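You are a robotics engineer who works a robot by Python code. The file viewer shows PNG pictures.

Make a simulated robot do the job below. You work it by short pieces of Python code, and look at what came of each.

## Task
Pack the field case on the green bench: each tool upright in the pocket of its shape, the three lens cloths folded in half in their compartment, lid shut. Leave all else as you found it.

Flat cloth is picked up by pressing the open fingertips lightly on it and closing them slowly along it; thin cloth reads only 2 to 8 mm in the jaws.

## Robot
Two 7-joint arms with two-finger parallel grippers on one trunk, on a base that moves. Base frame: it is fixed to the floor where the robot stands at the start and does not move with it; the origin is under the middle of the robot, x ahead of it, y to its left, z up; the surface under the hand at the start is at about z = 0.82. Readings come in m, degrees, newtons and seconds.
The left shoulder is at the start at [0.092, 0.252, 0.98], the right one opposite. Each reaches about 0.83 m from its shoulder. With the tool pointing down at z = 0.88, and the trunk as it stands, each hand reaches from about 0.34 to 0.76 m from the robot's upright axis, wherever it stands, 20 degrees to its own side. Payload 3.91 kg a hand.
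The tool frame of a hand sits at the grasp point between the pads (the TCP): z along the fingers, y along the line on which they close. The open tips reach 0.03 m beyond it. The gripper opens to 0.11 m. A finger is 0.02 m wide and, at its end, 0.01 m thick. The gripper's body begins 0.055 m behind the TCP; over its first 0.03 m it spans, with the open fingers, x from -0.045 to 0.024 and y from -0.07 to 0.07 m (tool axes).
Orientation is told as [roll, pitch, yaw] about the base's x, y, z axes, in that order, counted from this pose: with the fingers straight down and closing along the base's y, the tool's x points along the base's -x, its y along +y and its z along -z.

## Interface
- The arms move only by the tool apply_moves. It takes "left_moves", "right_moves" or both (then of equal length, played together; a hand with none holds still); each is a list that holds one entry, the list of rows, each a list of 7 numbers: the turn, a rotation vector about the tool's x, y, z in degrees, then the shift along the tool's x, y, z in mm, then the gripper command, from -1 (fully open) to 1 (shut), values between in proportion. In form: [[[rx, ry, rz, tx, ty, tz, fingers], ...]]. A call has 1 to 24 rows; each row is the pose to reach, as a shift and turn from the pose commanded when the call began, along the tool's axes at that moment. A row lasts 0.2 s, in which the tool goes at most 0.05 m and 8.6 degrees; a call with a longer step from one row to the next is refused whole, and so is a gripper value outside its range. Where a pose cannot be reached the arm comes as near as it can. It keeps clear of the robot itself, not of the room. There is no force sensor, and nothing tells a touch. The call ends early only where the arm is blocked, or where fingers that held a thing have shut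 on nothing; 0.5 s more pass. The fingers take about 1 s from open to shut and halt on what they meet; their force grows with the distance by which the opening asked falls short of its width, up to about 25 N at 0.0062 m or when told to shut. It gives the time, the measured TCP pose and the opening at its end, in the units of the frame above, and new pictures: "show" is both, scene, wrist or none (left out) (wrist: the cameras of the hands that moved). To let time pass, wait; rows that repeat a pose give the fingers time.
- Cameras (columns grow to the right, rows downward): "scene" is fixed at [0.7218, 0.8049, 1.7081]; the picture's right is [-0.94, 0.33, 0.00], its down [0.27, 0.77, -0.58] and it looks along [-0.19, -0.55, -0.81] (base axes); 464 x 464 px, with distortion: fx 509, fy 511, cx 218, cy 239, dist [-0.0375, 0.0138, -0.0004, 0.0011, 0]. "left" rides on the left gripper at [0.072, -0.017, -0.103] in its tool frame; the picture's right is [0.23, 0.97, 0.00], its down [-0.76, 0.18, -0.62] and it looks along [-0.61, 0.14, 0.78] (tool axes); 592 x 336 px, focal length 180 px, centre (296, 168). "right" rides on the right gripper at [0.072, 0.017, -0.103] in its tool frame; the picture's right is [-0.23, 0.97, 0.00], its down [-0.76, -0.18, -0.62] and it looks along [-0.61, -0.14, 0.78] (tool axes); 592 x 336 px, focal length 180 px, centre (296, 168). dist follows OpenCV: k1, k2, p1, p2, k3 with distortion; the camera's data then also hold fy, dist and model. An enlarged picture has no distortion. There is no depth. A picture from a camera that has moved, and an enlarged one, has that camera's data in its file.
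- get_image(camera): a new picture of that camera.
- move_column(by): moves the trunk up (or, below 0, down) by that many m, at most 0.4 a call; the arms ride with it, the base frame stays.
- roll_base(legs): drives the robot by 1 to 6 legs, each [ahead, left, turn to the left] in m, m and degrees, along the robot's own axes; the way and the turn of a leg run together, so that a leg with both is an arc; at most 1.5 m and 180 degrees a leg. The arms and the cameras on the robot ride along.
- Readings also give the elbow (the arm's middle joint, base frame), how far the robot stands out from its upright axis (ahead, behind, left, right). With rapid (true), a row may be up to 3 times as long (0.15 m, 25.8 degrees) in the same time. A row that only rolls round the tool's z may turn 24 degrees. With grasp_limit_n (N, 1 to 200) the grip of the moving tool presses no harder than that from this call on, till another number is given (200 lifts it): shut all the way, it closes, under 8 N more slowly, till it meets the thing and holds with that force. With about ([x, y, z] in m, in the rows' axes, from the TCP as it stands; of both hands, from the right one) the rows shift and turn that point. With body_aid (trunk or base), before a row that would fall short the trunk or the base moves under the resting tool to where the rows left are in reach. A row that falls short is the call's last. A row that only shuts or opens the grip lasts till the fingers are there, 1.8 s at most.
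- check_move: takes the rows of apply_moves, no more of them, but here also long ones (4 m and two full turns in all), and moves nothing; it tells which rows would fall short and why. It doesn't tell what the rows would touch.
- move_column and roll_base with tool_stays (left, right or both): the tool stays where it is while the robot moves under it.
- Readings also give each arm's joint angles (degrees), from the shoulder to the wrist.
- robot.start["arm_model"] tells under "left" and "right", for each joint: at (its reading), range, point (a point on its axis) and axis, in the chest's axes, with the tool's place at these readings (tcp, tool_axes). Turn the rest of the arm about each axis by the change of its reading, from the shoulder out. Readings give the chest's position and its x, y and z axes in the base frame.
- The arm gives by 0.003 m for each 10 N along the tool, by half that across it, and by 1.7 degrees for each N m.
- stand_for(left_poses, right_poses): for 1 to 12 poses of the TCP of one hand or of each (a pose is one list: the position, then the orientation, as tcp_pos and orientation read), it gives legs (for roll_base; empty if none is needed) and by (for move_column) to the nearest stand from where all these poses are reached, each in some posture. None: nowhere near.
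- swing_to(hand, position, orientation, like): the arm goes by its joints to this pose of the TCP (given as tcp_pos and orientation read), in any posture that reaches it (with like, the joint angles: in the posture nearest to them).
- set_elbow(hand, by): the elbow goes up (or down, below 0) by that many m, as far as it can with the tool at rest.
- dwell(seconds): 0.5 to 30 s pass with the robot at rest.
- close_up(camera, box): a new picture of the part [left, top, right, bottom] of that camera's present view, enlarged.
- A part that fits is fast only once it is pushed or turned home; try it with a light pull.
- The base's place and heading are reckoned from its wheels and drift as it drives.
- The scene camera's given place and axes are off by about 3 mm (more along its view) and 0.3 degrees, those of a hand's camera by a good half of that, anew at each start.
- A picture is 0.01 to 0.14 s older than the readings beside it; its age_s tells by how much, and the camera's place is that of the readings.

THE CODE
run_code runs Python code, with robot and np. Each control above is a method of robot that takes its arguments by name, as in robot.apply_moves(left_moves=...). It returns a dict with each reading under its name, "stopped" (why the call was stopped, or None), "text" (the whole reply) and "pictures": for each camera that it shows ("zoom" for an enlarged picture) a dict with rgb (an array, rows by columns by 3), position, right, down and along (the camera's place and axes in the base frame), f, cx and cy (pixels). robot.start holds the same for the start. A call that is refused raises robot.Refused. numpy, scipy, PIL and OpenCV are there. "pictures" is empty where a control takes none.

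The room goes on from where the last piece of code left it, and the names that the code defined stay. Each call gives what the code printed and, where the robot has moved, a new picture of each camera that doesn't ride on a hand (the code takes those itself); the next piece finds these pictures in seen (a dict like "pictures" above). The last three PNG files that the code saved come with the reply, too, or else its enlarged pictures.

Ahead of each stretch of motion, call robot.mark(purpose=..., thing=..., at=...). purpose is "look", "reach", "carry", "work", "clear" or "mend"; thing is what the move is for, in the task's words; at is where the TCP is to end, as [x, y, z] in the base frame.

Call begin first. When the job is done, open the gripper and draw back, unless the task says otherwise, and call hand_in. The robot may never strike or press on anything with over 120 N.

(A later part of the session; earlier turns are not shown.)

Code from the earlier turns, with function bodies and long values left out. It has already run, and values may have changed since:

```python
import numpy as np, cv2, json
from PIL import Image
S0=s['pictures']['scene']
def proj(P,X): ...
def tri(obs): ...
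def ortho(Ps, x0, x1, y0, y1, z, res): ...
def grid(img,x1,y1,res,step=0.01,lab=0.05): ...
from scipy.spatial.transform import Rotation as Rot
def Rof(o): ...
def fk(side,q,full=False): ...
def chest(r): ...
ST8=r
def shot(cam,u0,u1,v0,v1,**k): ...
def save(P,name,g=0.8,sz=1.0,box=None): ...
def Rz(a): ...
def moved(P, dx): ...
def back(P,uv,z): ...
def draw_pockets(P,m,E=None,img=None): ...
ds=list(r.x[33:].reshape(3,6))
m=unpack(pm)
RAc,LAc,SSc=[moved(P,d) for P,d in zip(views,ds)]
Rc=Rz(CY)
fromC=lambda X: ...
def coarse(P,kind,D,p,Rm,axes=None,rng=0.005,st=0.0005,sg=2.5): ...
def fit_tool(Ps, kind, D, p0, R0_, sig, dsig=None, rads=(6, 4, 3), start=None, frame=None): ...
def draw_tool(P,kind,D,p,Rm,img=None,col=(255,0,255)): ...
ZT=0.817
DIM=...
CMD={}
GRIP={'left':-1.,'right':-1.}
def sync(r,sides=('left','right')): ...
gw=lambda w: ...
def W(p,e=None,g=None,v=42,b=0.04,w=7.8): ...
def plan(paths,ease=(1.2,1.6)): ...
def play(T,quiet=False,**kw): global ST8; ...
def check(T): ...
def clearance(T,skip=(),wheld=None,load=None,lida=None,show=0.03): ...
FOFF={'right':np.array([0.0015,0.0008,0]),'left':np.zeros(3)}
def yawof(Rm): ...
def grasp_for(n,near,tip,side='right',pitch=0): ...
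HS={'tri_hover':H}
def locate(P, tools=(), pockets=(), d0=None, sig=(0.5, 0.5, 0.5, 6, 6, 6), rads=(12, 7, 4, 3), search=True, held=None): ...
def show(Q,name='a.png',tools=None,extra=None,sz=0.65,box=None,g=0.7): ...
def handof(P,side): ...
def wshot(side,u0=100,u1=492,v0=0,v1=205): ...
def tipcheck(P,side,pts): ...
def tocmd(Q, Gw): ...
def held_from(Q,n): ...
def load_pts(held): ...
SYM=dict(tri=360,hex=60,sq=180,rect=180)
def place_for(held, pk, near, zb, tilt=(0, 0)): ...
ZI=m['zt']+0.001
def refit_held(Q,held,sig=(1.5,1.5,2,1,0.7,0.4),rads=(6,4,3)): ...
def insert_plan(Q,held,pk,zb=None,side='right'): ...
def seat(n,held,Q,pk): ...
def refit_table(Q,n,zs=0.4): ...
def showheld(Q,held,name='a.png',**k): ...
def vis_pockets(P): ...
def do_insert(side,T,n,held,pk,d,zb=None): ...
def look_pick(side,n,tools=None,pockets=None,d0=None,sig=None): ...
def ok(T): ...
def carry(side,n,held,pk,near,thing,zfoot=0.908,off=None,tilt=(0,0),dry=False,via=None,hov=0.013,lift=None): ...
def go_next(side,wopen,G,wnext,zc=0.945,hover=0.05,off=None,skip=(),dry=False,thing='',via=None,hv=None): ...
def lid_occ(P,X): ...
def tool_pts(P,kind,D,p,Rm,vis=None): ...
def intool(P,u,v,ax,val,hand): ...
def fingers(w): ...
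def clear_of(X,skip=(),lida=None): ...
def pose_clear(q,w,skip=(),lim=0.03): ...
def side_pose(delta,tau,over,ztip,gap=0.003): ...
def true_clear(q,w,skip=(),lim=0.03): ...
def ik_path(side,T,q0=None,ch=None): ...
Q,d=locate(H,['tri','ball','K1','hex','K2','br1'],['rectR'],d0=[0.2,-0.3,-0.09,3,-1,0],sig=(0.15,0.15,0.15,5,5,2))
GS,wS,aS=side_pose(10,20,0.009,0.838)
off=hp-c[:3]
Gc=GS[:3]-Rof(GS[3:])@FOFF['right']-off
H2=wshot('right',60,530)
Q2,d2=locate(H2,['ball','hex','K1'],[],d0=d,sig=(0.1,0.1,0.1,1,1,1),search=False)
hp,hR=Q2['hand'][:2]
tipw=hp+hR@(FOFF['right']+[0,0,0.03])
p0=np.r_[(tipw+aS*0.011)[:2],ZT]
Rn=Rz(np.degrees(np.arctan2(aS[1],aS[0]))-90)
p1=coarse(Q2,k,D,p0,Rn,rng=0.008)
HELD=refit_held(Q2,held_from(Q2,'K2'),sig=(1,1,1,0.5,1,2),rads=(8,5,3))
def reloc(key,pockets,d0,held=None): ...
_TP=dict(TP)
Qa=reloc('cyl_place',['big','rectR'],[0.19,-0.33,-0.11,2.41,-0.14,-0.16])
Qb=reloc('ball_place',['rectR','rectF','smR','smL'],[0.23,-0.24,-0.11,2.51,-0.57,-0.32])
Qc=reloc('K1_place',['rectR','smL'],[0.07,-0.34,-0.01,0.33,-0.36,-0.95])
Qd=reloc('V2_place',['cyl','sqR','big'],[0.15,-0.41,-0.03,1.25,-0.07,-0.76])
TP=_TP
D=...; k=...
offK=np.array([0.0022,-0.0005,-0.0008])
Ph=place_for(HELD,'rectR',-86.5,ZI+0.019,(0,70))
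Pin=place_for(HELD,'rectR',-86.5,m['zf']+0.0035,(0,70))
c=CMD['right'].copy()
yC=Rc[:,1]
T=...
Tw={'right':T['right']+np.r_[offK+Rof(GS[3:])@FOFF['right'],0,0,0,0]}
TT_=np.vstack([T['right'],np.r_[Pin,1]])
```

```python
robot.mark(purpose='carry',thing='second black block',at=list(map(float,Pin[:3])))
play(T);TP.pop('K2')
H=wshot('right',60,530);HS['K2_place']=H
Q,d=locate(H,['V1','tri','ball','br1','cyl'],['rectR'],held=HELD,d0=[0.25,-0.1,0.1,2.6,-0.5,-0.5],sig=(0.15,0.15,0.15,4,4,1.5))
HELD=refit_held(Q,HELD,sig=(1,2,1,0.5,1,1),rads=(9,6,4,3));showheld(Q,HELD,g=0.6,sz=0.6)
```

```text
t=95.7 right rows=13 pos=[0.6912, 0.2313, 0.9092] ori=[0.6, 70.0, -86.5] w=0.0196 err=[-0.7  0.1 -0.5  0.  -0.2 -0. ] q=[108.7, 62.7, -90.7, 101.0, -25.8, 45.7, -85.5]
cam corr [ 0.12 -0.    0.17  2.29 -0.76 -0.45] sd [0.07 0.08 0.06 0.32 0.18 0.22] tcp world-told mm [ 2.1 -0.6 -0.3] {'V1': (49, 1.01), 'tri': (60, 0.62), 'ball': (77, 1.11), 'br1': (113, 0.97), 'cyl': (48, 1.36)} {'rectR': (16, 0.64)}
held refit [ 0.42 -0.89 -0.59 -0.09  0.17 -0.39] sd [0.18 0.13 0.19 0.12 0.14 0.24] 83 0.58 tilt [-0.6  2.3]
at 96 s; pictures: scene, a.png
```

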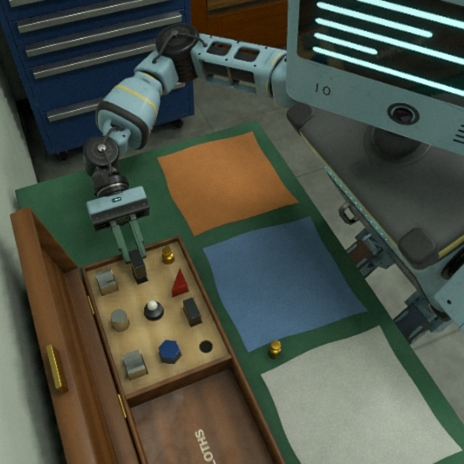

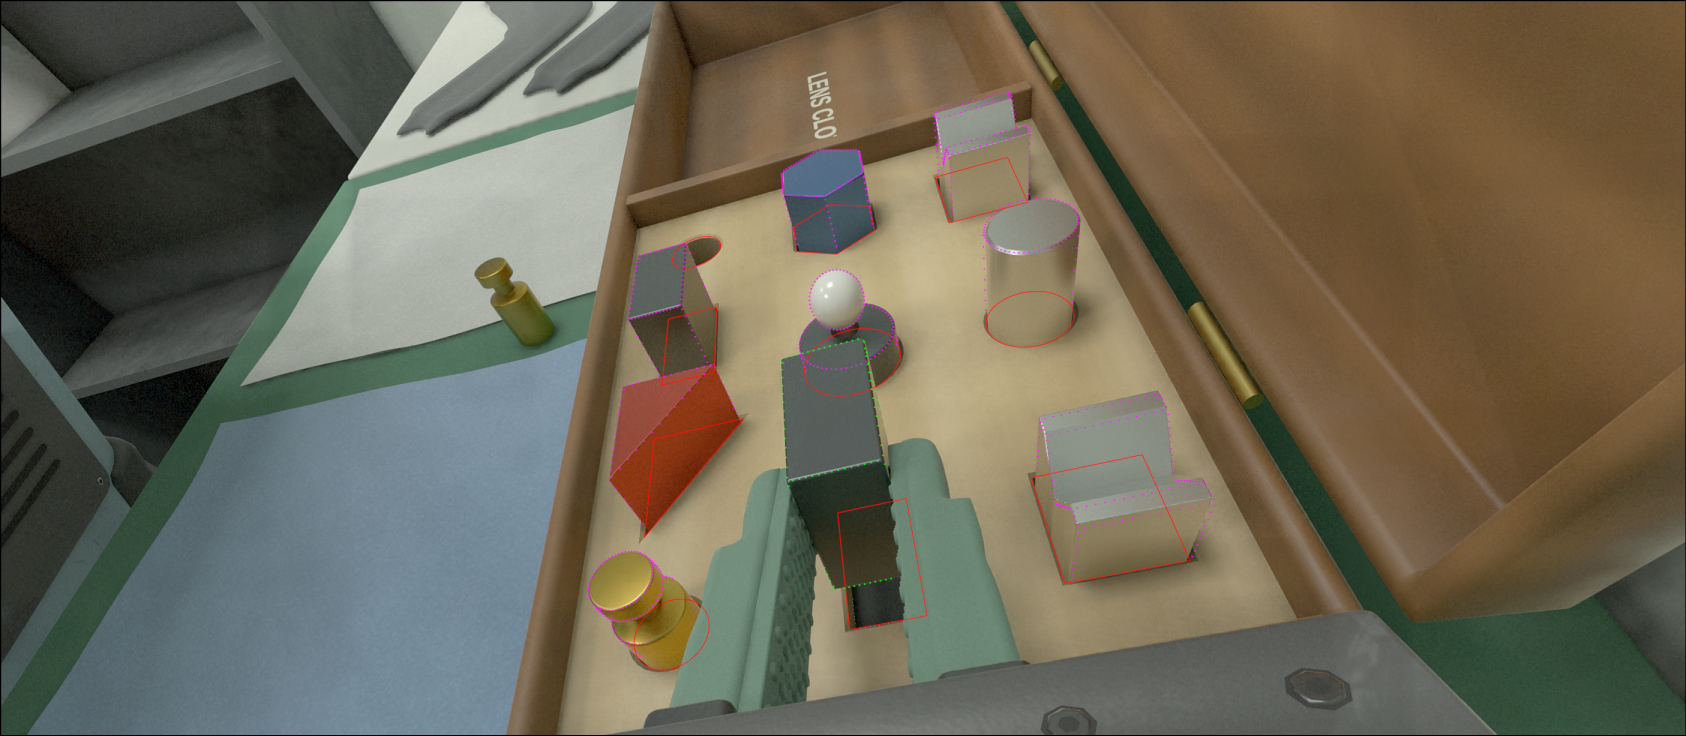

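```python
SK=moved(shot('scene',100,180,235,313),ds[2]);hp,hR=Q['hand'][:2];SK['hand']=Q['hand']
k,D,tp,tR=HELD
D_,p2,R2_,info=fit_tool([Q,SK],k,D,hp+hR@tp,hR@tR,[2,2,2,1,1,1],rads=(6,4,3));print(info['x'].round(2),info['n'],info['med'],np.degrees(R2_[:2,2]),yawof(R2_),p2)
save(draw_pockets(SK,m,img=draw_tool(SK,k,D,p2,R2_)),'a.png',sz=2.2,g=0.6)
T=insert_plan(Q,HELD,'rectR',zb=m['zf']+0.0048)
```

```text
[ 0.2  -0.14 -0.34 -0.05  0.81 -0.66] 191 0.6561820474727347 [-0.699   2.0666] 3.7032384084390797 [0.692  0.2667 0.8787]
foot now [0.6921 0.2659 0.8794] shift mm [  0.31   0.55 -25.81] dyaw -0.55 tilt [-0.6  2.3]
at 96 s; pictures: a.png
```

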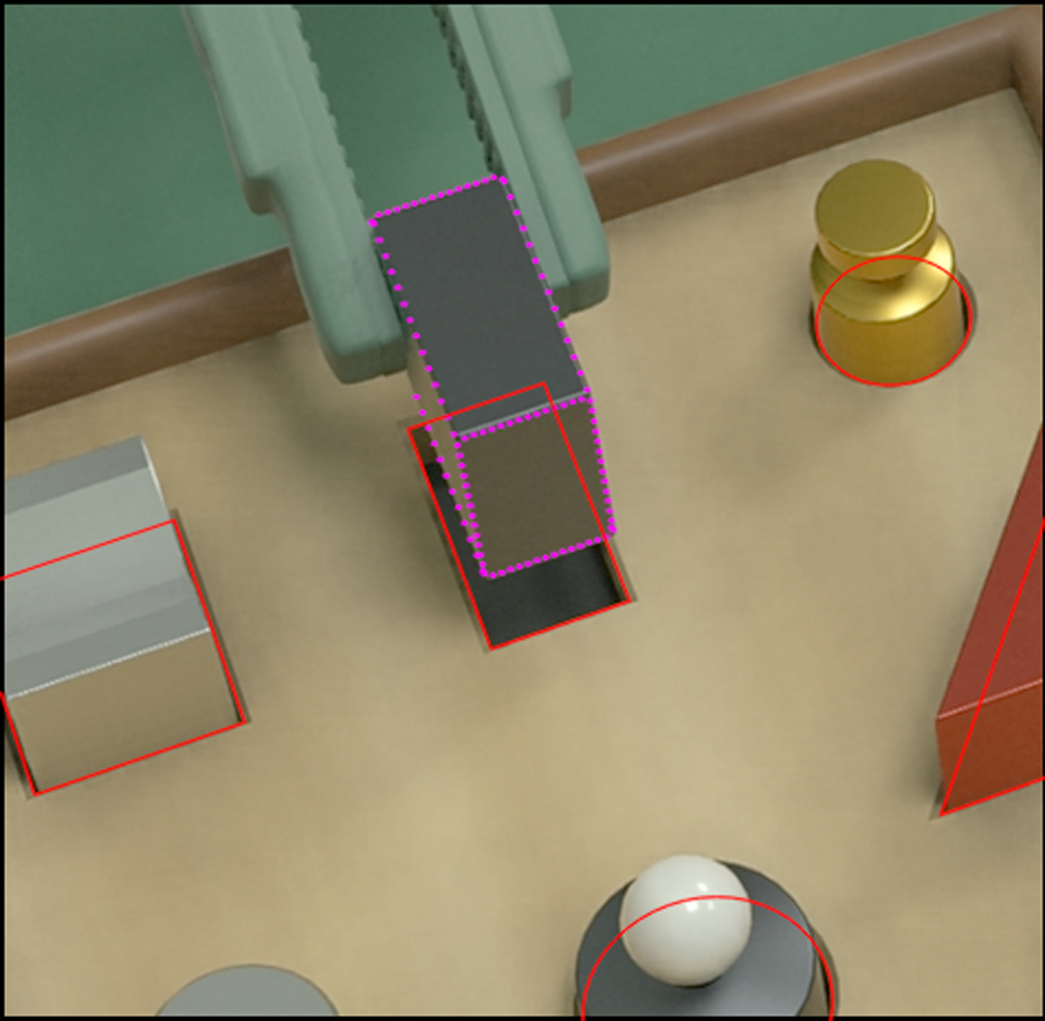

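```python
HELD=(k,D,(p2-hp)@hR,hR.T@R2_)
T=insert_plan(Q,HELD,'rectR',zb=m['zf']+0.0042)
offw=hp-Q['cmd'][:3]+hR@FOFF['right'];_c=CMD['right'].copy();clearance({'right':T['right']+np.r_[offw,0,0,0,0]},wheld=0.0196)
play(T)
H2=wshot('right',60,530);HS['K2_in']=H2;Q2=moved(H2,d);Q2['hand']=(*handof(Q2,'right'),H2['hand'][2])
SK=moved(shot('scene',100,180,235,313),ds[2]);hp,hR=Q2['hand'][:2];SK['hand']=Q2['hand'];k,D,tp,tR=HELD
D_,p2,R2_,info=fit_tool([Q2,SK],k,D,hp+hR@tp,hR@tR,[2,2,2,1,1,1],rads=(6,4,3));print(info['x'].round(2),info['n'],info['med'],np.degrees(R2_[:2,2]),yawof(R2_),p2)
save(draw_pockets(SK,m,img=draw_tool(SK,k,D,p2,R2_)),'a.png',sz=2,g=0.6)
```

```text
foot now [0.692  0.2667 0.8787] shift mm [  0.57  -0.26 -25.74] dyaw -0.2 tilt [-0.7  2.1]
right 6 rows; clearance mm {'case': np.float64(2.9), 'insert': np.float64(3.5), 'V1': np.float64(25.3)}
t=97.3 right rows=6 pos=[0.6917, 0.2312, 0.8833] ori=[0.7, 70.0, -86.4] w=0.0196 err=[-0.8  0.3 -0.6  0.  -0.2  0.2] q=[105.1, 61.7, -90.2, 99.2, -25.5, 45.2, -89.0]
[ 0.01  0.2  -0.15 -0.13  0.08 -0.07] 139 0.6889003308726673 [-0.5091  2.0578] 3.53286315042551 [0.6924 0.2667 0.8528]
at 97 s; pictures: scene, a.png
```

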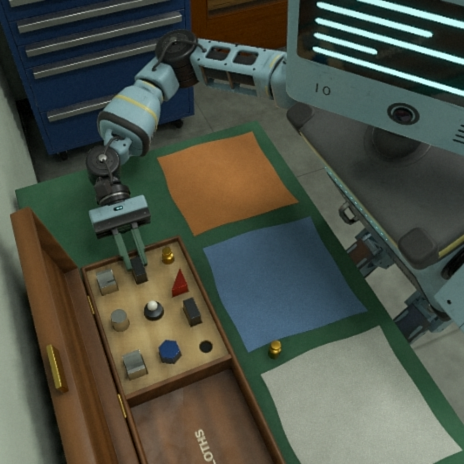

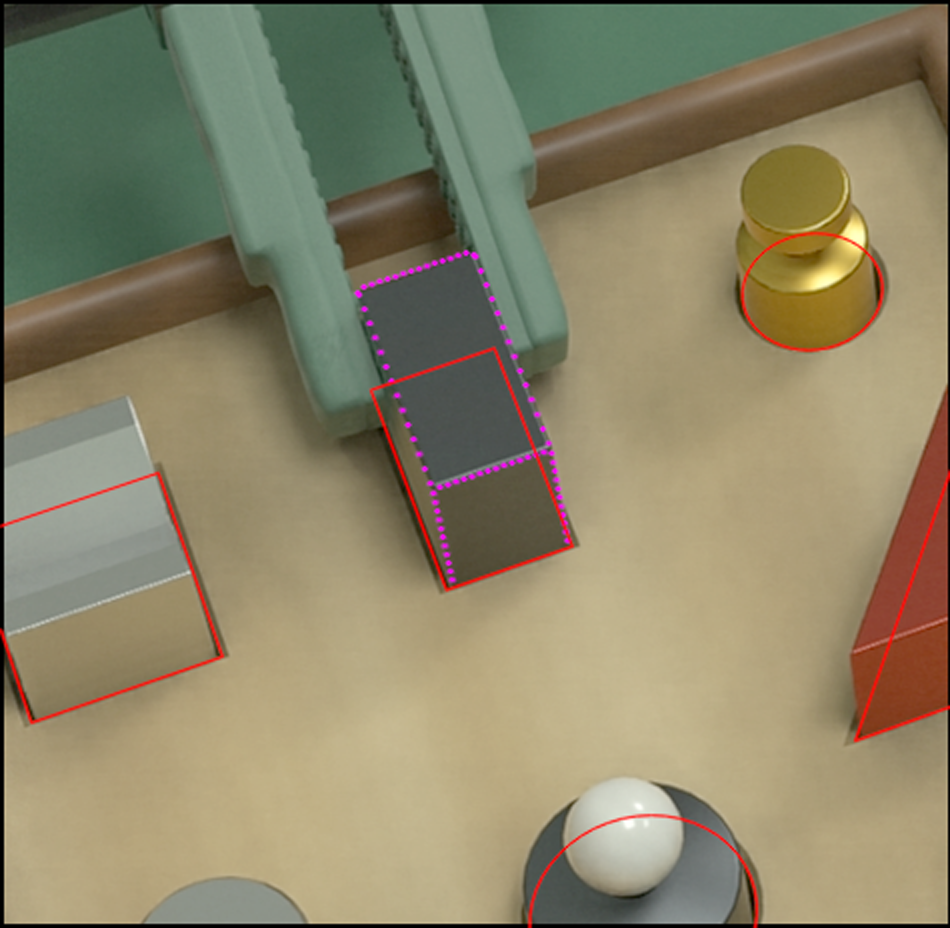

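```python
X,e=tri([(LAc,912/0.8,156/0.8),(moved(S0,ds[2]),275.5,344.5)]);print(X,e)
SB=moved(shot('scene',236,314,310,388),ds[2])
D_,p,Rm,info=fit_tool([LAc,SB],'sm',DIM['sm'],np.r_[X[:2],ZT],np.eye(3),[.01,.01,.01,4,4,1.5],rads=(10,7,5,3));print(p,info['n'],info['med']);TP['br2']=('sm',np.array(DIM['sm']),p,Rm)
save(draw_tool(SB,*TP['br2']),'a.png',sz=1.2)
# left fingertips in the left camera
LT=shot('left',190,400,95,185);save(LT,'b.png',g=0.6);print(LT['rgb'].shape)
for psi in(0,-40,-86):
    rows=np.array([np.r_[CMD['left'][:3]+(np.array([p[0],p[1],0.91])-CMD['left'][:3])*t,0,0,7+(psi-7)*t,0] for t in np.linspace(0.1,1,10)])
    q,el,e=ik_path('left',rows)[-1];print(psi,q.round(0),el.round(3),round(e,4));check({'left':rows})
```

```text
[0.498  0.4873 0.8544] [1.0, 1.0]
[0.4983 0.488  0.8173] 381 0.5083017838792478
(539, 1255, 3)
0 [-57. 147.  94. 130.  93. -92.  92.] [0.459 0.805 1.152] 0.0184
left hand would fall short: row 10 (row 10: joint 2 at its end (1 is at the shoulder); short by 0.017 m and 1.0 degrees; another posture of the arm reaches the last pose; with body_aid the robot looks for a place from which the rows are in reach)
-40 [-57. 147.  94. 130.  93. -92.  52.] [0.459 0.805 1.152] 0.0184
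left hand would fall short: row 10 (row 10: joint 2 at its end (1 is at the shoulder); short by 0.017 m and 2.0 degrees; another posture of the arm reaches the last pose; with body_aid the robot looks for a place from which the rows are in reach)
-86 [-50. 147.  86. 130.  96. -86.   5.] [0.468 0.806 1.05 ] 0.0185
left hand would fall short: row 10 (row 10: joint 2 at its end (1 is at the shoulder); short by 0.017 m and 3.0 degrees; another posture of the arm reaches the last pose; with body_aid the robot looks for a place from which the rows are in reach)
at 97 s; pictures: scene, a.png, b.png
```

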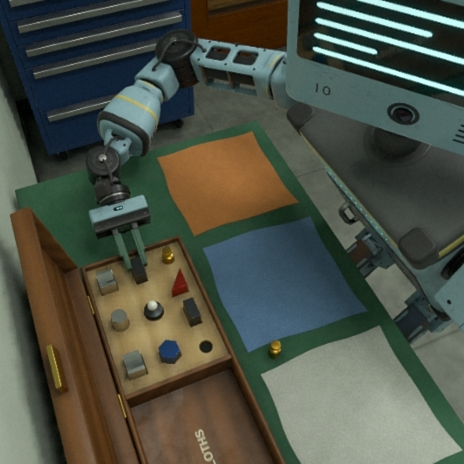

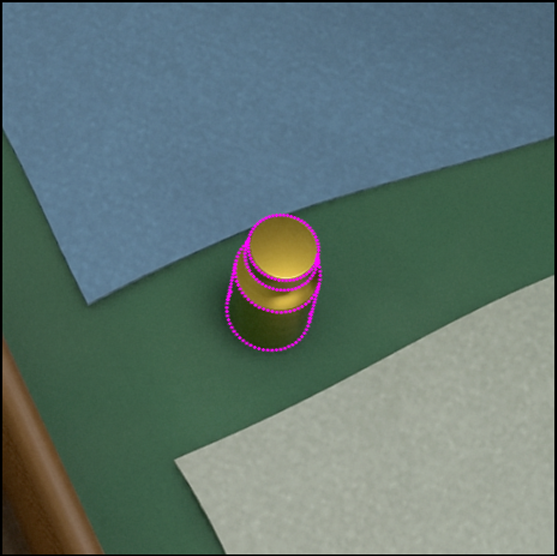

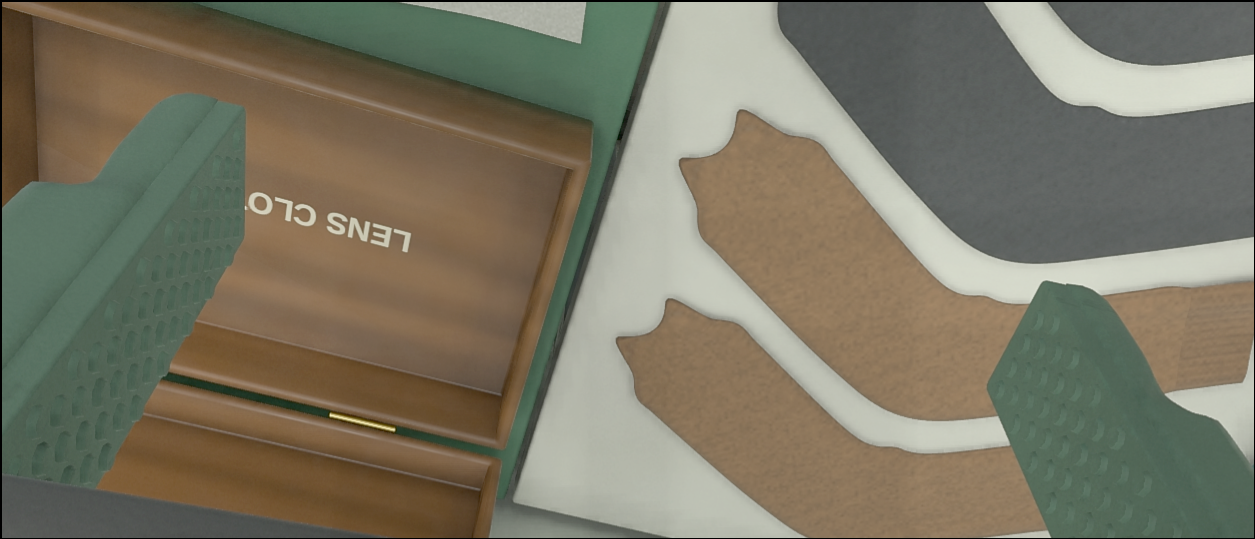

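```python
tipcheck(LT,'left',[(245,107),(243,238),(1044,281),(987,387)])
p=TP['br2'][2];tgt=np.r_[p[0],p[1],0.965,0,0,-55,0]
q,el,e=ik_path('left',[tgt],q0=[130,45,-92,128,93,-92,40])[-1];print(q.round(1),el,e);QL=q
c,C=chest(ST8);q0=np.array(ST8['left_joint angles'])
for t in np.linspace(0,1,9):
    P,A,pts,axs=fk('left',q0+(q-q0)*t,True);print((c+C@P).round(3),(C@A)[:,2].round(2),'elbow',(c+C@pts[3]).round(3),'wrist',(c+C@pts[5]).round(3))
```

```text
tip [  9.9 -53.7  30. ]
tip [ -9.2 -53.8  30. ]
tip [ 9.6 56.9 30. ]
tip [-9.4 56.9 30. ]
[132.9  30.9 -85.6 127.9 104.  -92.   35.2] [0.4701 0.7948 1.137 ] 4.130057323451961e-06
[0.395 0.757 1.299] [-0.01  0.   -1.  ] elbow [0.133 0.81  1.338] wrist [0.397 0.756 1.489]
[0.381 0.829 1.243] [ 0.06 -0.16 -0.98] elbow [0.104 0.867 1.272] wrist [0.369 0.86  1.43 ]
[0.392 0.861 1.169] [ 0.09 -0.32 -0.94] elbow [0.107 0.911 1.197] wrist [0.375 0.921 1.348]
[0.428 0.848 1.098] [ 0.07 -0.43 -0.9 ] elbow [0.141 0.938 1.127] wrist [0.415 0.931 1.269]
[0.473 0.795 1.046] [ 0.   -0.49 -0.87] elbow [0.202 0.947 1.075] wrist [0.473 0.889 1.211]
[0.511 0.715 1.016] [-0.07 -0.47 -0.88] elbow [0.278 0.936 1.05 ] wrist [0.524 0.805 1.183]
[0.527 0.625 1.001] [-0.12 -0.38 -0.92] elbow [0.357 0.906 1.055] wrist [0.549 0.696 1.175]
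[0.52  0.544 0.987] [-0.1  -0.21 -0.97] elbow [0.424 0.858 1.087] wrist [0.538 0.584 1.171]
[0.498 0.488 0.965] [-0. -0. -1.] elbow [0.47  0.795 1.137] wrist [0.498 0.488 1.155]
at 97 s; pictures: none, as the robot has not moved
```

```python
FOFF['left']=np.array([0.0003,0.0016,0]);seat('K2',HELD,Q2,'rectR')
c=CMD['right'].copy();g0=GRIP['right'];GRIP['right']=gw(0.03)
T=plan({'right':[W(c[:3]-0.02*yC+[0,0,0.012],v=20,b=0.01),W(c[:3]-0.035*yC+[-0.01,0,0.06],[0,58,-86.5],b=0.03),W([0.55,0.225,0.955],[0,0,-86.5],gw(0.05))]},ease=(1.0,1.5))
T['right']=np.vstack([np.r_[c,gw(0.03)],T['right']]);GRIP['right']=g0
clearance({'right':T['right']+np.r_[offw,0,0,0,0]});ok(T)
robot.mark(purpose='clear',thing='second black block',at=[0.55,0.225,0.955]);play(T)
tgt=np.r_[p[0]-0.002,p[1],0.93,0,0,-42,0];QL=ik_path('left',[tgt],q0=QL)[-1][0]
robot.mark(purpose='reach',thing='second brass weight',at=[float(p[0]),float(p[1]),0.861])
r=robot.swing_to(hand='left',position=list(map(float,tgt[:3])),orientation=[0,0,-42],like=list(map(float,QL)));ST8=r;print(r['text']);sync(r,['left']);CMD['left']=tgt[:6].copy()
H=wshot('left');HS['br2_hover']=H;show(H)
```

```text
right 13 rows; clearance mm {'case': np.float64(2.9), 'K2': np.float64(2.9), 'insert': np.float64(3.5), 'V1': np.float64(20.1), 'br1': np.float64(25.6)}
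every row is in reach
t=100.6 right rows=13 pos=[0.5494, 0.2249, 0.9543] ori=[0.2, -0.1, -86.5] w=0.0496 err=[-0.6 -0.1 -0.7 -0.1 -0.2  0. ] q=[150.4, 46.5, -107.2, 132.0, -72.7, 80.5, -5.2]
time: 105.8
left_tcp_pos: [0.4967, 0.4886, 0.93]
left_orientation: [0.2, 0.2, -41.9]
left_grip_width: 0.11
left_joint angles: [128.1, 31.0, -87.7, 129.5, 98.1, -91.0, 49.4]
left_elbow: [0.4741, 0.796, 1.1123]
right_tcp_pos: [0.5493, 0.2252, 0.9547]
right_orientation: [0.2, 0.0, -86.4]
right_grip_width: 0.0496
right_joint angles: [150.1, 46.5, -107.4, 132.0, -72.9, 80.3, -5.2]
right_elbow: [0.5111, -0.0781, 1.1879]
trunk travel left (down, up): [-0.339, 0.176]
robot x, y, heading: [0.1522, 0.353, 7.4]
stands out: [0.44, 0.31, 0.46, 0.54]
chest position: [0.212, 0.3604, 1.0862]
chest axes: [[0.8464, 0.1095, -0.5212], [-0.1282, 0.9917, 0.0001], [0.5169, 0.0667, 0.8534]]
at 106 s; pictures: scene, a.png
```

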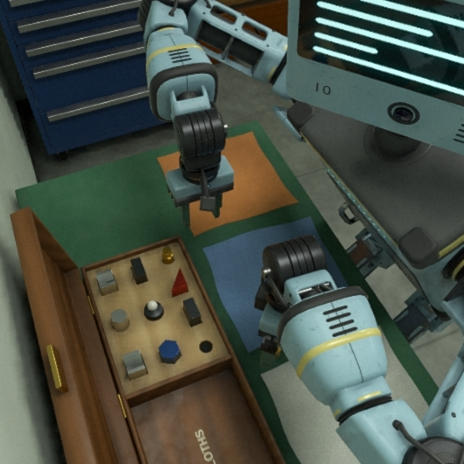

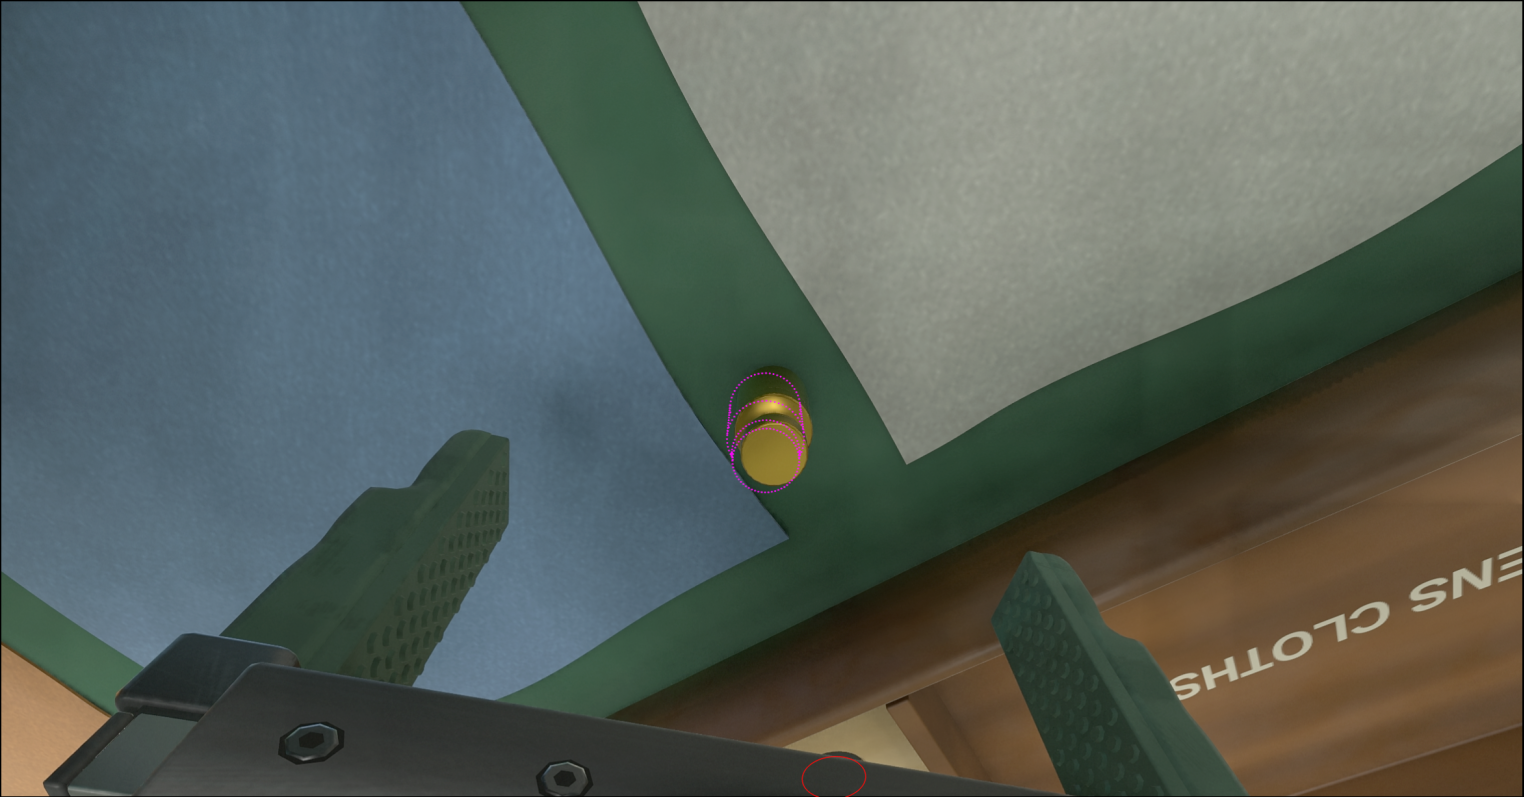

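```python
Q,d=locate(H,['br2'],[],d0=[-0.1,-0.4,0.1,0,-2,1],sig=(0.15,0.15,0.15,5,5,2.0));refit_table(Q,'br2')
print(back(Q,np.array([[790,538],[906,464]])/0.65,0.8188))
G=grasp_for('br2',-42,0.0135,'left');Gc=tocmd(Q,G);print(G,Gc)
T=plan({'left':[W(Gc[:3]+[0,0,0.035],Gc[3:],gw(0.04),v=16,b=0.01),W(Gc[:3],v=16)]},ease=(0.8,1.4));T['left']=np.vstack([T['left'],np.r_[Gc,1.]]);ok(T);print(T['left'])
play(T);H2=wshot('left');HS['br2_grasp']=H2
Q2=moved(H2,d);Q2['hand']=(*handof(Q2,'left'),H2['hand'][2])
HELD=refit_held(Q2,held_from(Q2,'br2'),sig=(0.4,0.4,2,1,1.5,0.7),rads=(9,6,4,3));print(HELD[2]);showheld(Q2,HELD,'c.png',tools=[],box=(700,300,1700,1200),sz=0.7)
```

```text
cam corr [-0.15 -0.43  0.1  -1.22 -2.33  0.6 ] sd [0.14 0.14 0.15 0.57 0.51 0.76] tcp world-told mm [-0.4 -2.5  1.2] {'br2': (185, 0.52)} {}
br2 refit [ 0.    0.    0.   -0.02  0.01  0.04] 185 0.52
[[0.5426 0.4713 0.8188]
 [0.5366 0.5169 0.8188]]
[  0.4974   0.4866   0.8609   0.       0.     -42.    ] [  0.4973   0.489    0.8591   0.       0.     -42.176 ]
every row is in reach
[[  0.4965   0.4883   0.9213   0.       0.     -42.0425   0.2727]
 [  0.4969   0.4887   0.9069   0.       0.     -42.1134   0.2727]
 [  0.4972   0.489    0.8924   0.       0.     -42.1675   0.2727]
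 [  0.4973   0.489    0.8779   0.       0.     -42.176    0.2727]
 [  0.4973   0.489    0.8643   0.       0.     -42.176    0.2727]
 [  0.4973   0.489    0.8591   0.       0.     -42.176    0.2727]
 [  0.4973   0.489    0.8591   0.       0.     -42.176    1.    ]]
t=107.8 left rows=7 pos=[0.497, 0.4893, 0.8591] ori=[0.2, 0.1, -42.4] w=0.0209 err=[-0.3  0.3  0.   0.2 -0.1 -0.2] q=[121.5, 31.0, -95.0, 130.0, 86.7, -86.4, 49.3]
held refit [-0.16  0.17  0.    0.9  -0.31 -1.  ] sd [0.13 0.14 0.01 0.12 0.09 0.24] 141 0.51 tilt [ 0.  -0.2]
[0.0012 0.0017 0.0425]
at 108 s; pictures: scene, c.png
```

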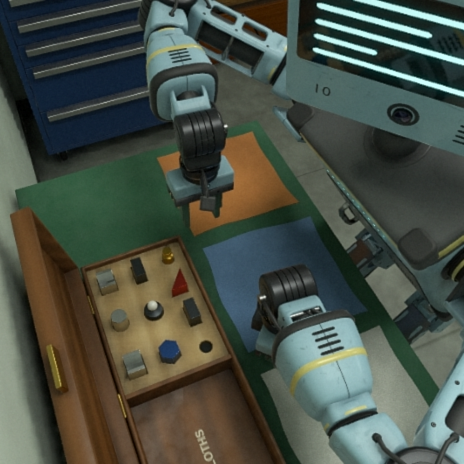

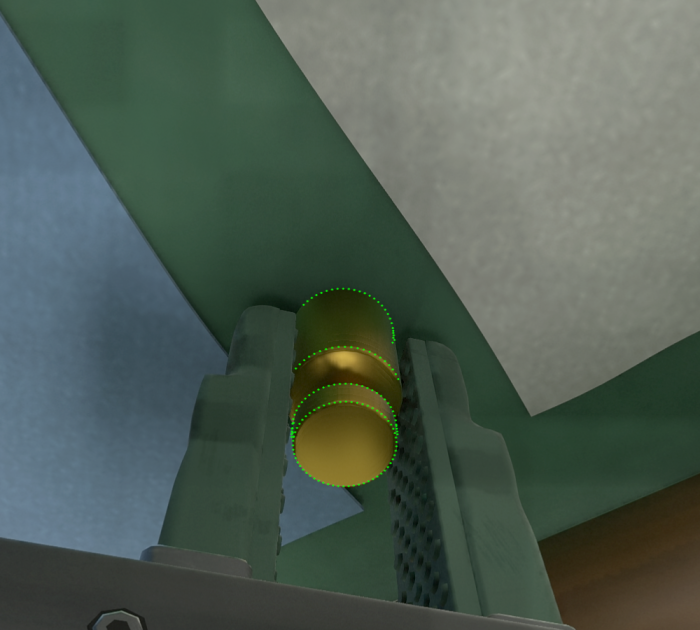

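```python
carry('left','br2',HELD,'smL',-40,'second brass weight',off=np.array([0.0,-0.002,0.0015]),zfoot=0.895)
H=wshot('left');HS['br2_place']=H
Q,d=locate(H,['hex','K1','ball','V2'],['smL'],held=HELD,d0=[-0.15,-0.43,0.1,-1,-2.3,0.6],sig=(0.15,0.15,0.15,4,4,1.5))
HELD=refit_held(Q,HELD,sig=(0.6,0.6,2,1,0.7,0.3));showheld(Q,HELD)
T=insert_plan(Q,HELD,'smL',side='left',zb=m['zf']+0.0015);clearance(T,wheld=0.022)
```

```text
hover [  0.6175   0.4515   0.9146   0.       0.     -40.    ]
left 7 rows; clearance mm {'bench': np.float64(-0.1), 'insert': np.float64(11.8), 'case': np.float64(14.6)}
every row is in reach
t=109.7 left rows=7 pos=[0.6181, 0.4521, 0.9148] ori=[-0.1, -0.1, -40.1] w=0.0208 err=[ 0.6  0.6  0.2 -0.1 -0.  -0.1] q=[125.1, 20.1, -89.5, 101.5, 93.8, -90.9, 34.0]
Traceback (most recent call last):
  File "code66", line 4, in <module>
    Q,d=locate(H,['hex','K1','ball','V2'],['smL'],held=HELD,d0=[-0.15,-0.43,0.1,-1,-2.3,0.6],sig=(0.15,0.15,0.15,4,4,1.5))
        ~~~~~~^^^^^^^^^^^^^^^^^^^^^^^^^^^^^^^^^^^^^^^^^^^^^^^^^^^^^^^^^^^^^^^^^^^^^^^^^^^^^^^^^^^^^^^^^^^^^^^^^^^^^^^^^^^^
  File "code22", line 38, in locate
    uv,nv,vis=tool_pts(Q,*TP[n]);e,w=find_edges(Q,uv,nv,rad);M.append((n,vis,e,nv,w))
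                                     ~~~~~~~~~~^^^^^^^^^^^^^
  File "code19", line 70, in find_edges
    t=np.arange(-rad,rad+0.01,0.5);G=dgrad(P,uv[:,None]+t[None,:,None]*nv[:,None],nv[:,None],sg)
                                     ~~~~~^^^^^^^^^^^^^^^^^^^^^^^^^^^^^^^^^^^^^^^^^^^^^^^^^^^^^^
  File "code19", line 66, in dgrad
    gx,gy=grads(P,sg);sh=uv.shape[:-1];u=(uv[...,0]-0.5).astype(np.float32).reshape(sh[0],-1);v=(uv[...,1]-0.5).astype(np.float32).reshape(sh[0],-1)
                                         ~~~~~~~~~~~~~~~~~~~~~~~~~~~~~~~~~~~~~~~~~~^^^^^^^^^^
ValueError: cannot reshape array of size 0 into shape (0,newaxis)
at 110 s; pictures: scene, 1253_zoom.png, 1254_zoom.png, 1255_zoom.png
```

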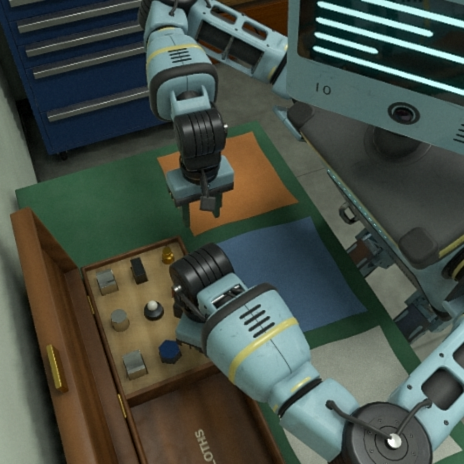

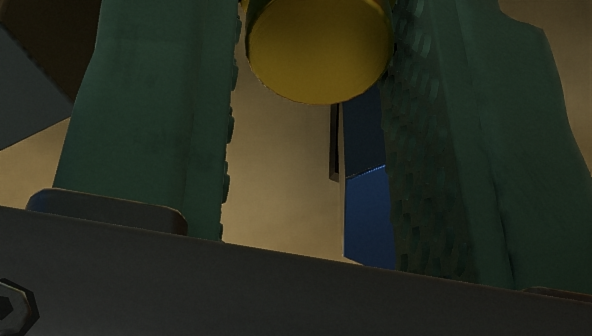

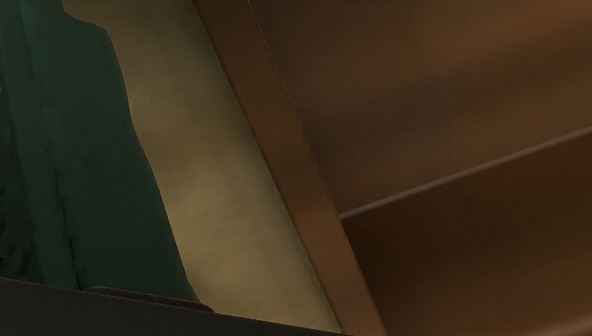

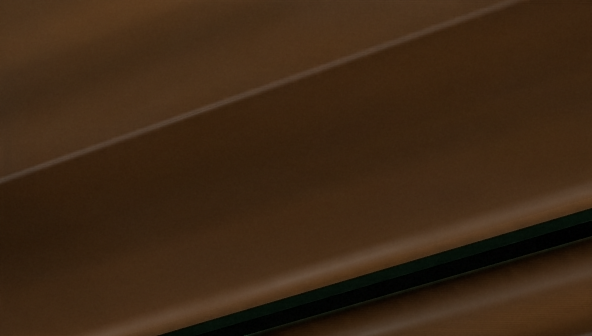

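```python
vt=[t for t in TP if len(tool_pts(H,*TP[t])[0])>25];print(vt)
Q,d=locate(H,vt,['smL'],held=HELD,d0=[-0.15,-0.43,0.1,-1,-2.3,0.6],sig=(0.15,0.15,0.15,4,4,1.0))
HELD=refit_held(Q,HELD,sig=(0.6,0.6,2,1,0.7,0.3));showheld(Q,HELD,g=0.55)
T=insert_plan(Q,HELD,'smL',side='left',zb=m['zf']+0.0015);clearance(T,wheld=0.022)
print(back(Q,proj(Q,[0.5421,0.4712,0.8188]),0.8188))
```

```text
['K1']
cam corr [-0.22 -0.34  0.36 -0.13 -2.08 -0.06] sd [0.14 0.14 0.1  0.5  0.45 0.61] tcp world-told mm [ 0.7 -2.1  0.5] {'K1': (24, 0.47)} {'smL': (18, 0.29)}
held refit [ 0.08  0.17 -0.    0.    0.04  0.11] sd [0.14 0.14 0.01 0.11 0.09 0.2 ] 133 0.58 tilt [0.4 0.2]
foot now [0.6193 0.4512 0.8732] shift mm [ -1.6    0.33 -22.91] dyaw 0 tilt [0.4 0.2]
left 6 rows; clearance mm {'insert': np.float64(1.1), 'case': np.float64(6.9), 'K1': np.float64(21.7), 'hex': np.float64(24.6)}
[[0.5421 0.4712 0.8188]]
at 110 s; pictures: a.png
```

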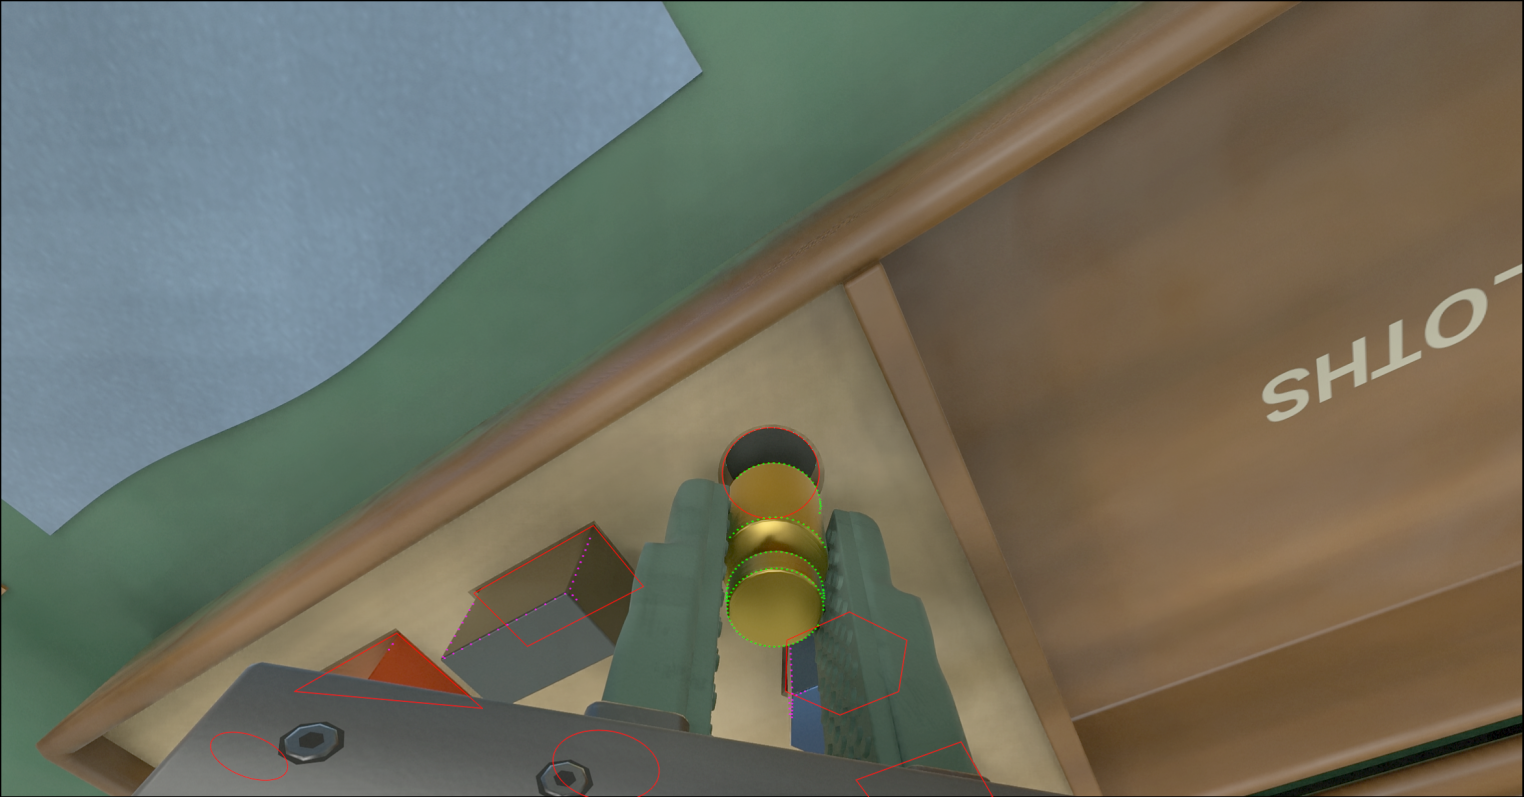

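```python
print(back(Q,np.array([[703,71],[50,535]])/0.65,0.8188))
do_insert('left',T,'br2',HELD,'smL',d,zb=m['zf']+0.0015)
S0c=moved(S0,ds[2])
Zfull=moved(robot.start['pictures']['scene'],ds[2])
O=ortho([S0c],0.22,0.60,-0.12,0.80,0.8185,0.0007);Image.fromarray(grid(O,0.60,0.80,0.0007)).save('a.png')
```

```text
[[0.5431 0.4719 0.8188]
 [0.5485 0.2245 0.8188]]
t=111.1 left rows=6 pos=[0.6158, 0.4522, 0.8917] ori=[-0.1, -0.1, -40.1] w=0.0208 err=[-0.1  0.4 -0.  -0.1 -0.  -0.1] q=[123.7, 20.3, -91.7, 102.3, 92.0, -88.5, 34.5]
cam corr [-0.22 -0.34  0.36 -0.13 -2.08 -0.06] sd [0.1 0.1 0.1 0.7 0.7 0.7] tcp world-told mm [ 0.7 -2.1  0.5] {} {}
held refit [ 0.04 -1.12  0.   -1.02  0.06  0.37] sd [0.45 0.4  0.01 0.34 0.3  0.29] 105 0.63 tilt [-0.5  0.9]
foot minus pocket floor centre mm [ 0.06 -0.51  0.71]
at 111 s; pictures: scene, b.png, a.png
```

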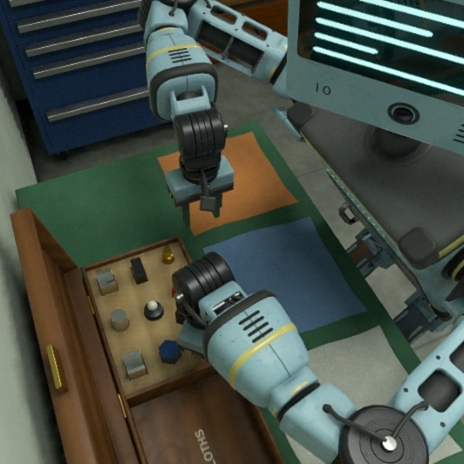

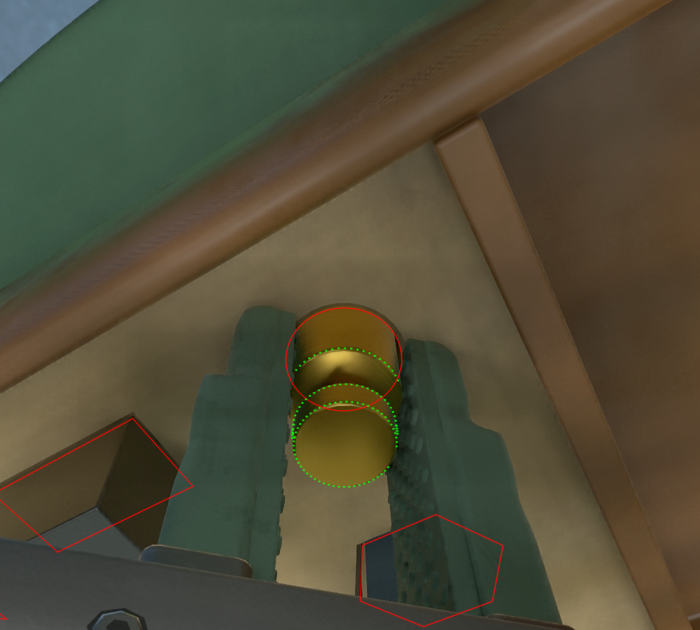

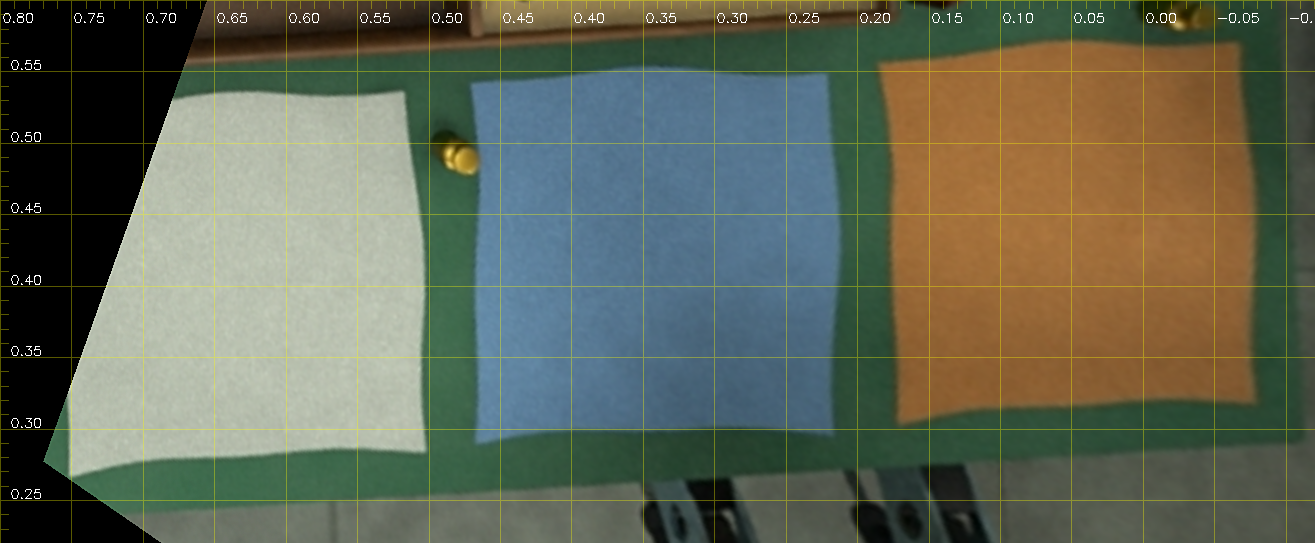

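```python
def chest_at(x,y,h,up=0.0):
    th=31.4-55*up;return np.array([x,y,0])+Rz(h)@np.array([0.0603-0.18*up,0,1.0855+0.93*up]),Rz(h)@Rot.from_euler('y',th,degrees=True).as_matrix()
def best_ik(side,pose,ch,seed):
    q,el,e=ik_path(side,[np.r_[pose,0]],q0=seed,ch=ch)[-1];return q,el,e
sR=[140,45,-105,125,-80,85,-10];sL=[128,35,-92,125,95,-90,5]
def report(base,poses,up=0.0):
    ch=chest_at(*base,up);print('base',base,up)
    for side,seed in(('right',sR),('left',sL)):
        for pose in poses[side]:
            q,el,e=best_ik(side,pose,ch,seed);seed=q;print('  ',side,np.round(pose[:3],3),q.round(0),el.round(2),round(e,4))
def cpose(x,y,z): return np.r_[fromC([x,y,z]),0,0,-86.5]
pl={'right':[cpose(-0.075,0.187,1.02),cpose(0.065,0.187,0.86)],'left':[cpose(-0.075,0.387,1.02),cpose(0.065,0.387,0.86)]}
report((0.05,0.34,1),{'right':[np.array([0.4228,0.24,z,0,0,-89]) for z in(0.847,1.02)],'left':[np.array([0.419,0.44,z,0,0,-89]) for z in(0.847,1.02)]})
report((0.10,0.57,6),pl);report((0.10,0.60,4),pl)
report((0.04,0.57,6),{'right':[np.array([0.41,0.53,z,0,0,-86]) for z in(0.847,1.02)],'left':[np.array([0.398,0.73,z,0,0,-86]) for z in(0.847,1.02)]})
print(robot.stand_for(left_poses=[list(map(float,p_)) for p_ in pl['left']],right_poses=[list(map(float,p_)) for p_ in pl['right']])['text'])
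print(robot.stand_for(left_poses=[[0.419,0.44,z,0,0,-89] for z in(0.847,1.0)],right_poses=[[0.4228,0.24,z,0,0,-89] for z in(0.847,1.0)])['text'])
```

```text
base (0.05, 0.34, 1) 0.0
   right [0.423 0.24  0.847] [ 131.   32. -108.  129.  -91.   75.    6.] [ 0.43 -0.06  1.12] 0.0
   right [0.423 0.24  1.02 ] [148.  34. -92. 124. -64.  88.  -1.] [ 0.4  -0.07  1.21] 0.0
   left [0.419 0.44  0.847] [121.  31. -97. 128.  85. -84.   7.] [0.42 0.75 1.07] 0.0
   left [0.419 0.44  1.02 ] [138.  31. -81. 123. 111. -96.   4.] [0.41 0.75 1.17] 0.0
base (0.1, 0.57, 6) 0.0
   right [0.601 0.538 1.02 ] [145.  25. -97.  97. -69.  91. -17.] [0.5  0.24 1.2 ] 0.0
   right [0.741 0.546 0.86 ] [ 126.   12. -104.   62.  -80.   81.  -40.] [0.54 0.32 1.09] 0.0001
   left [0.589 0.737 1.02 ] [136.  29. -86.  98. 104. -99. -23.] [0.43 1.   1.15] 0.0001
   left [0.729 0.746 0.86 ] [121.  15. -93.  60.  91. -86. -47.] [0.47 0.92 1.07] 0.0001
base (0.1, 0.6, 4) 0.0
   right [0.601 0.538 1.02 ] [145.  27. -97.  98. -69.  91. -20.] [0.49 0.25 1.19] 0.0
   right [0.741 0.546 0.86 ] [ 126.   14. -104.   62.  -80.   81.  -42.] [0.53 0.33 1.09] 0.0001
   left [0.589 0.737 1.02 ] [136.  28. -85.  98. 104. -99. -19.] [0.45 1.01 1.15] 0.0
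   left [0.729 0.746 0.86 ] [121.  15. -94.  62.  91. -86. -43.] [0.48 0.93 1.07] 0.0001
base (0.04, 0.57, 6) 0.0
   right [0.41  0.53  0.847] [ 131.   27. -107.  128.  -91.   75.   12.] [0.46 0.24 1.12] 0.0
   right [0.41 0.53 1.02] [147.  29. -91. 122. -64.  88.   5.] [0.43 0.22 1.21] 0.0
   left [0.398 0.73  0.847] [121.  37. -97. 130.  85. -84.   1.] [0.35 1.03 1.07] 0.0
   left [0.398 0.73  1.02 ] [139.  36. -82. 125. 112. -97.  -1.] [0.34 1.03 1.16] 0.0
legs: [[0.075, 0.075, 0.0], [0.0, 0.0, 15.0]]
by: 0.1
legs: [[-0.075, 0.0, 0.0]]
by: 0.0
at 111 s; pictures: scene
```

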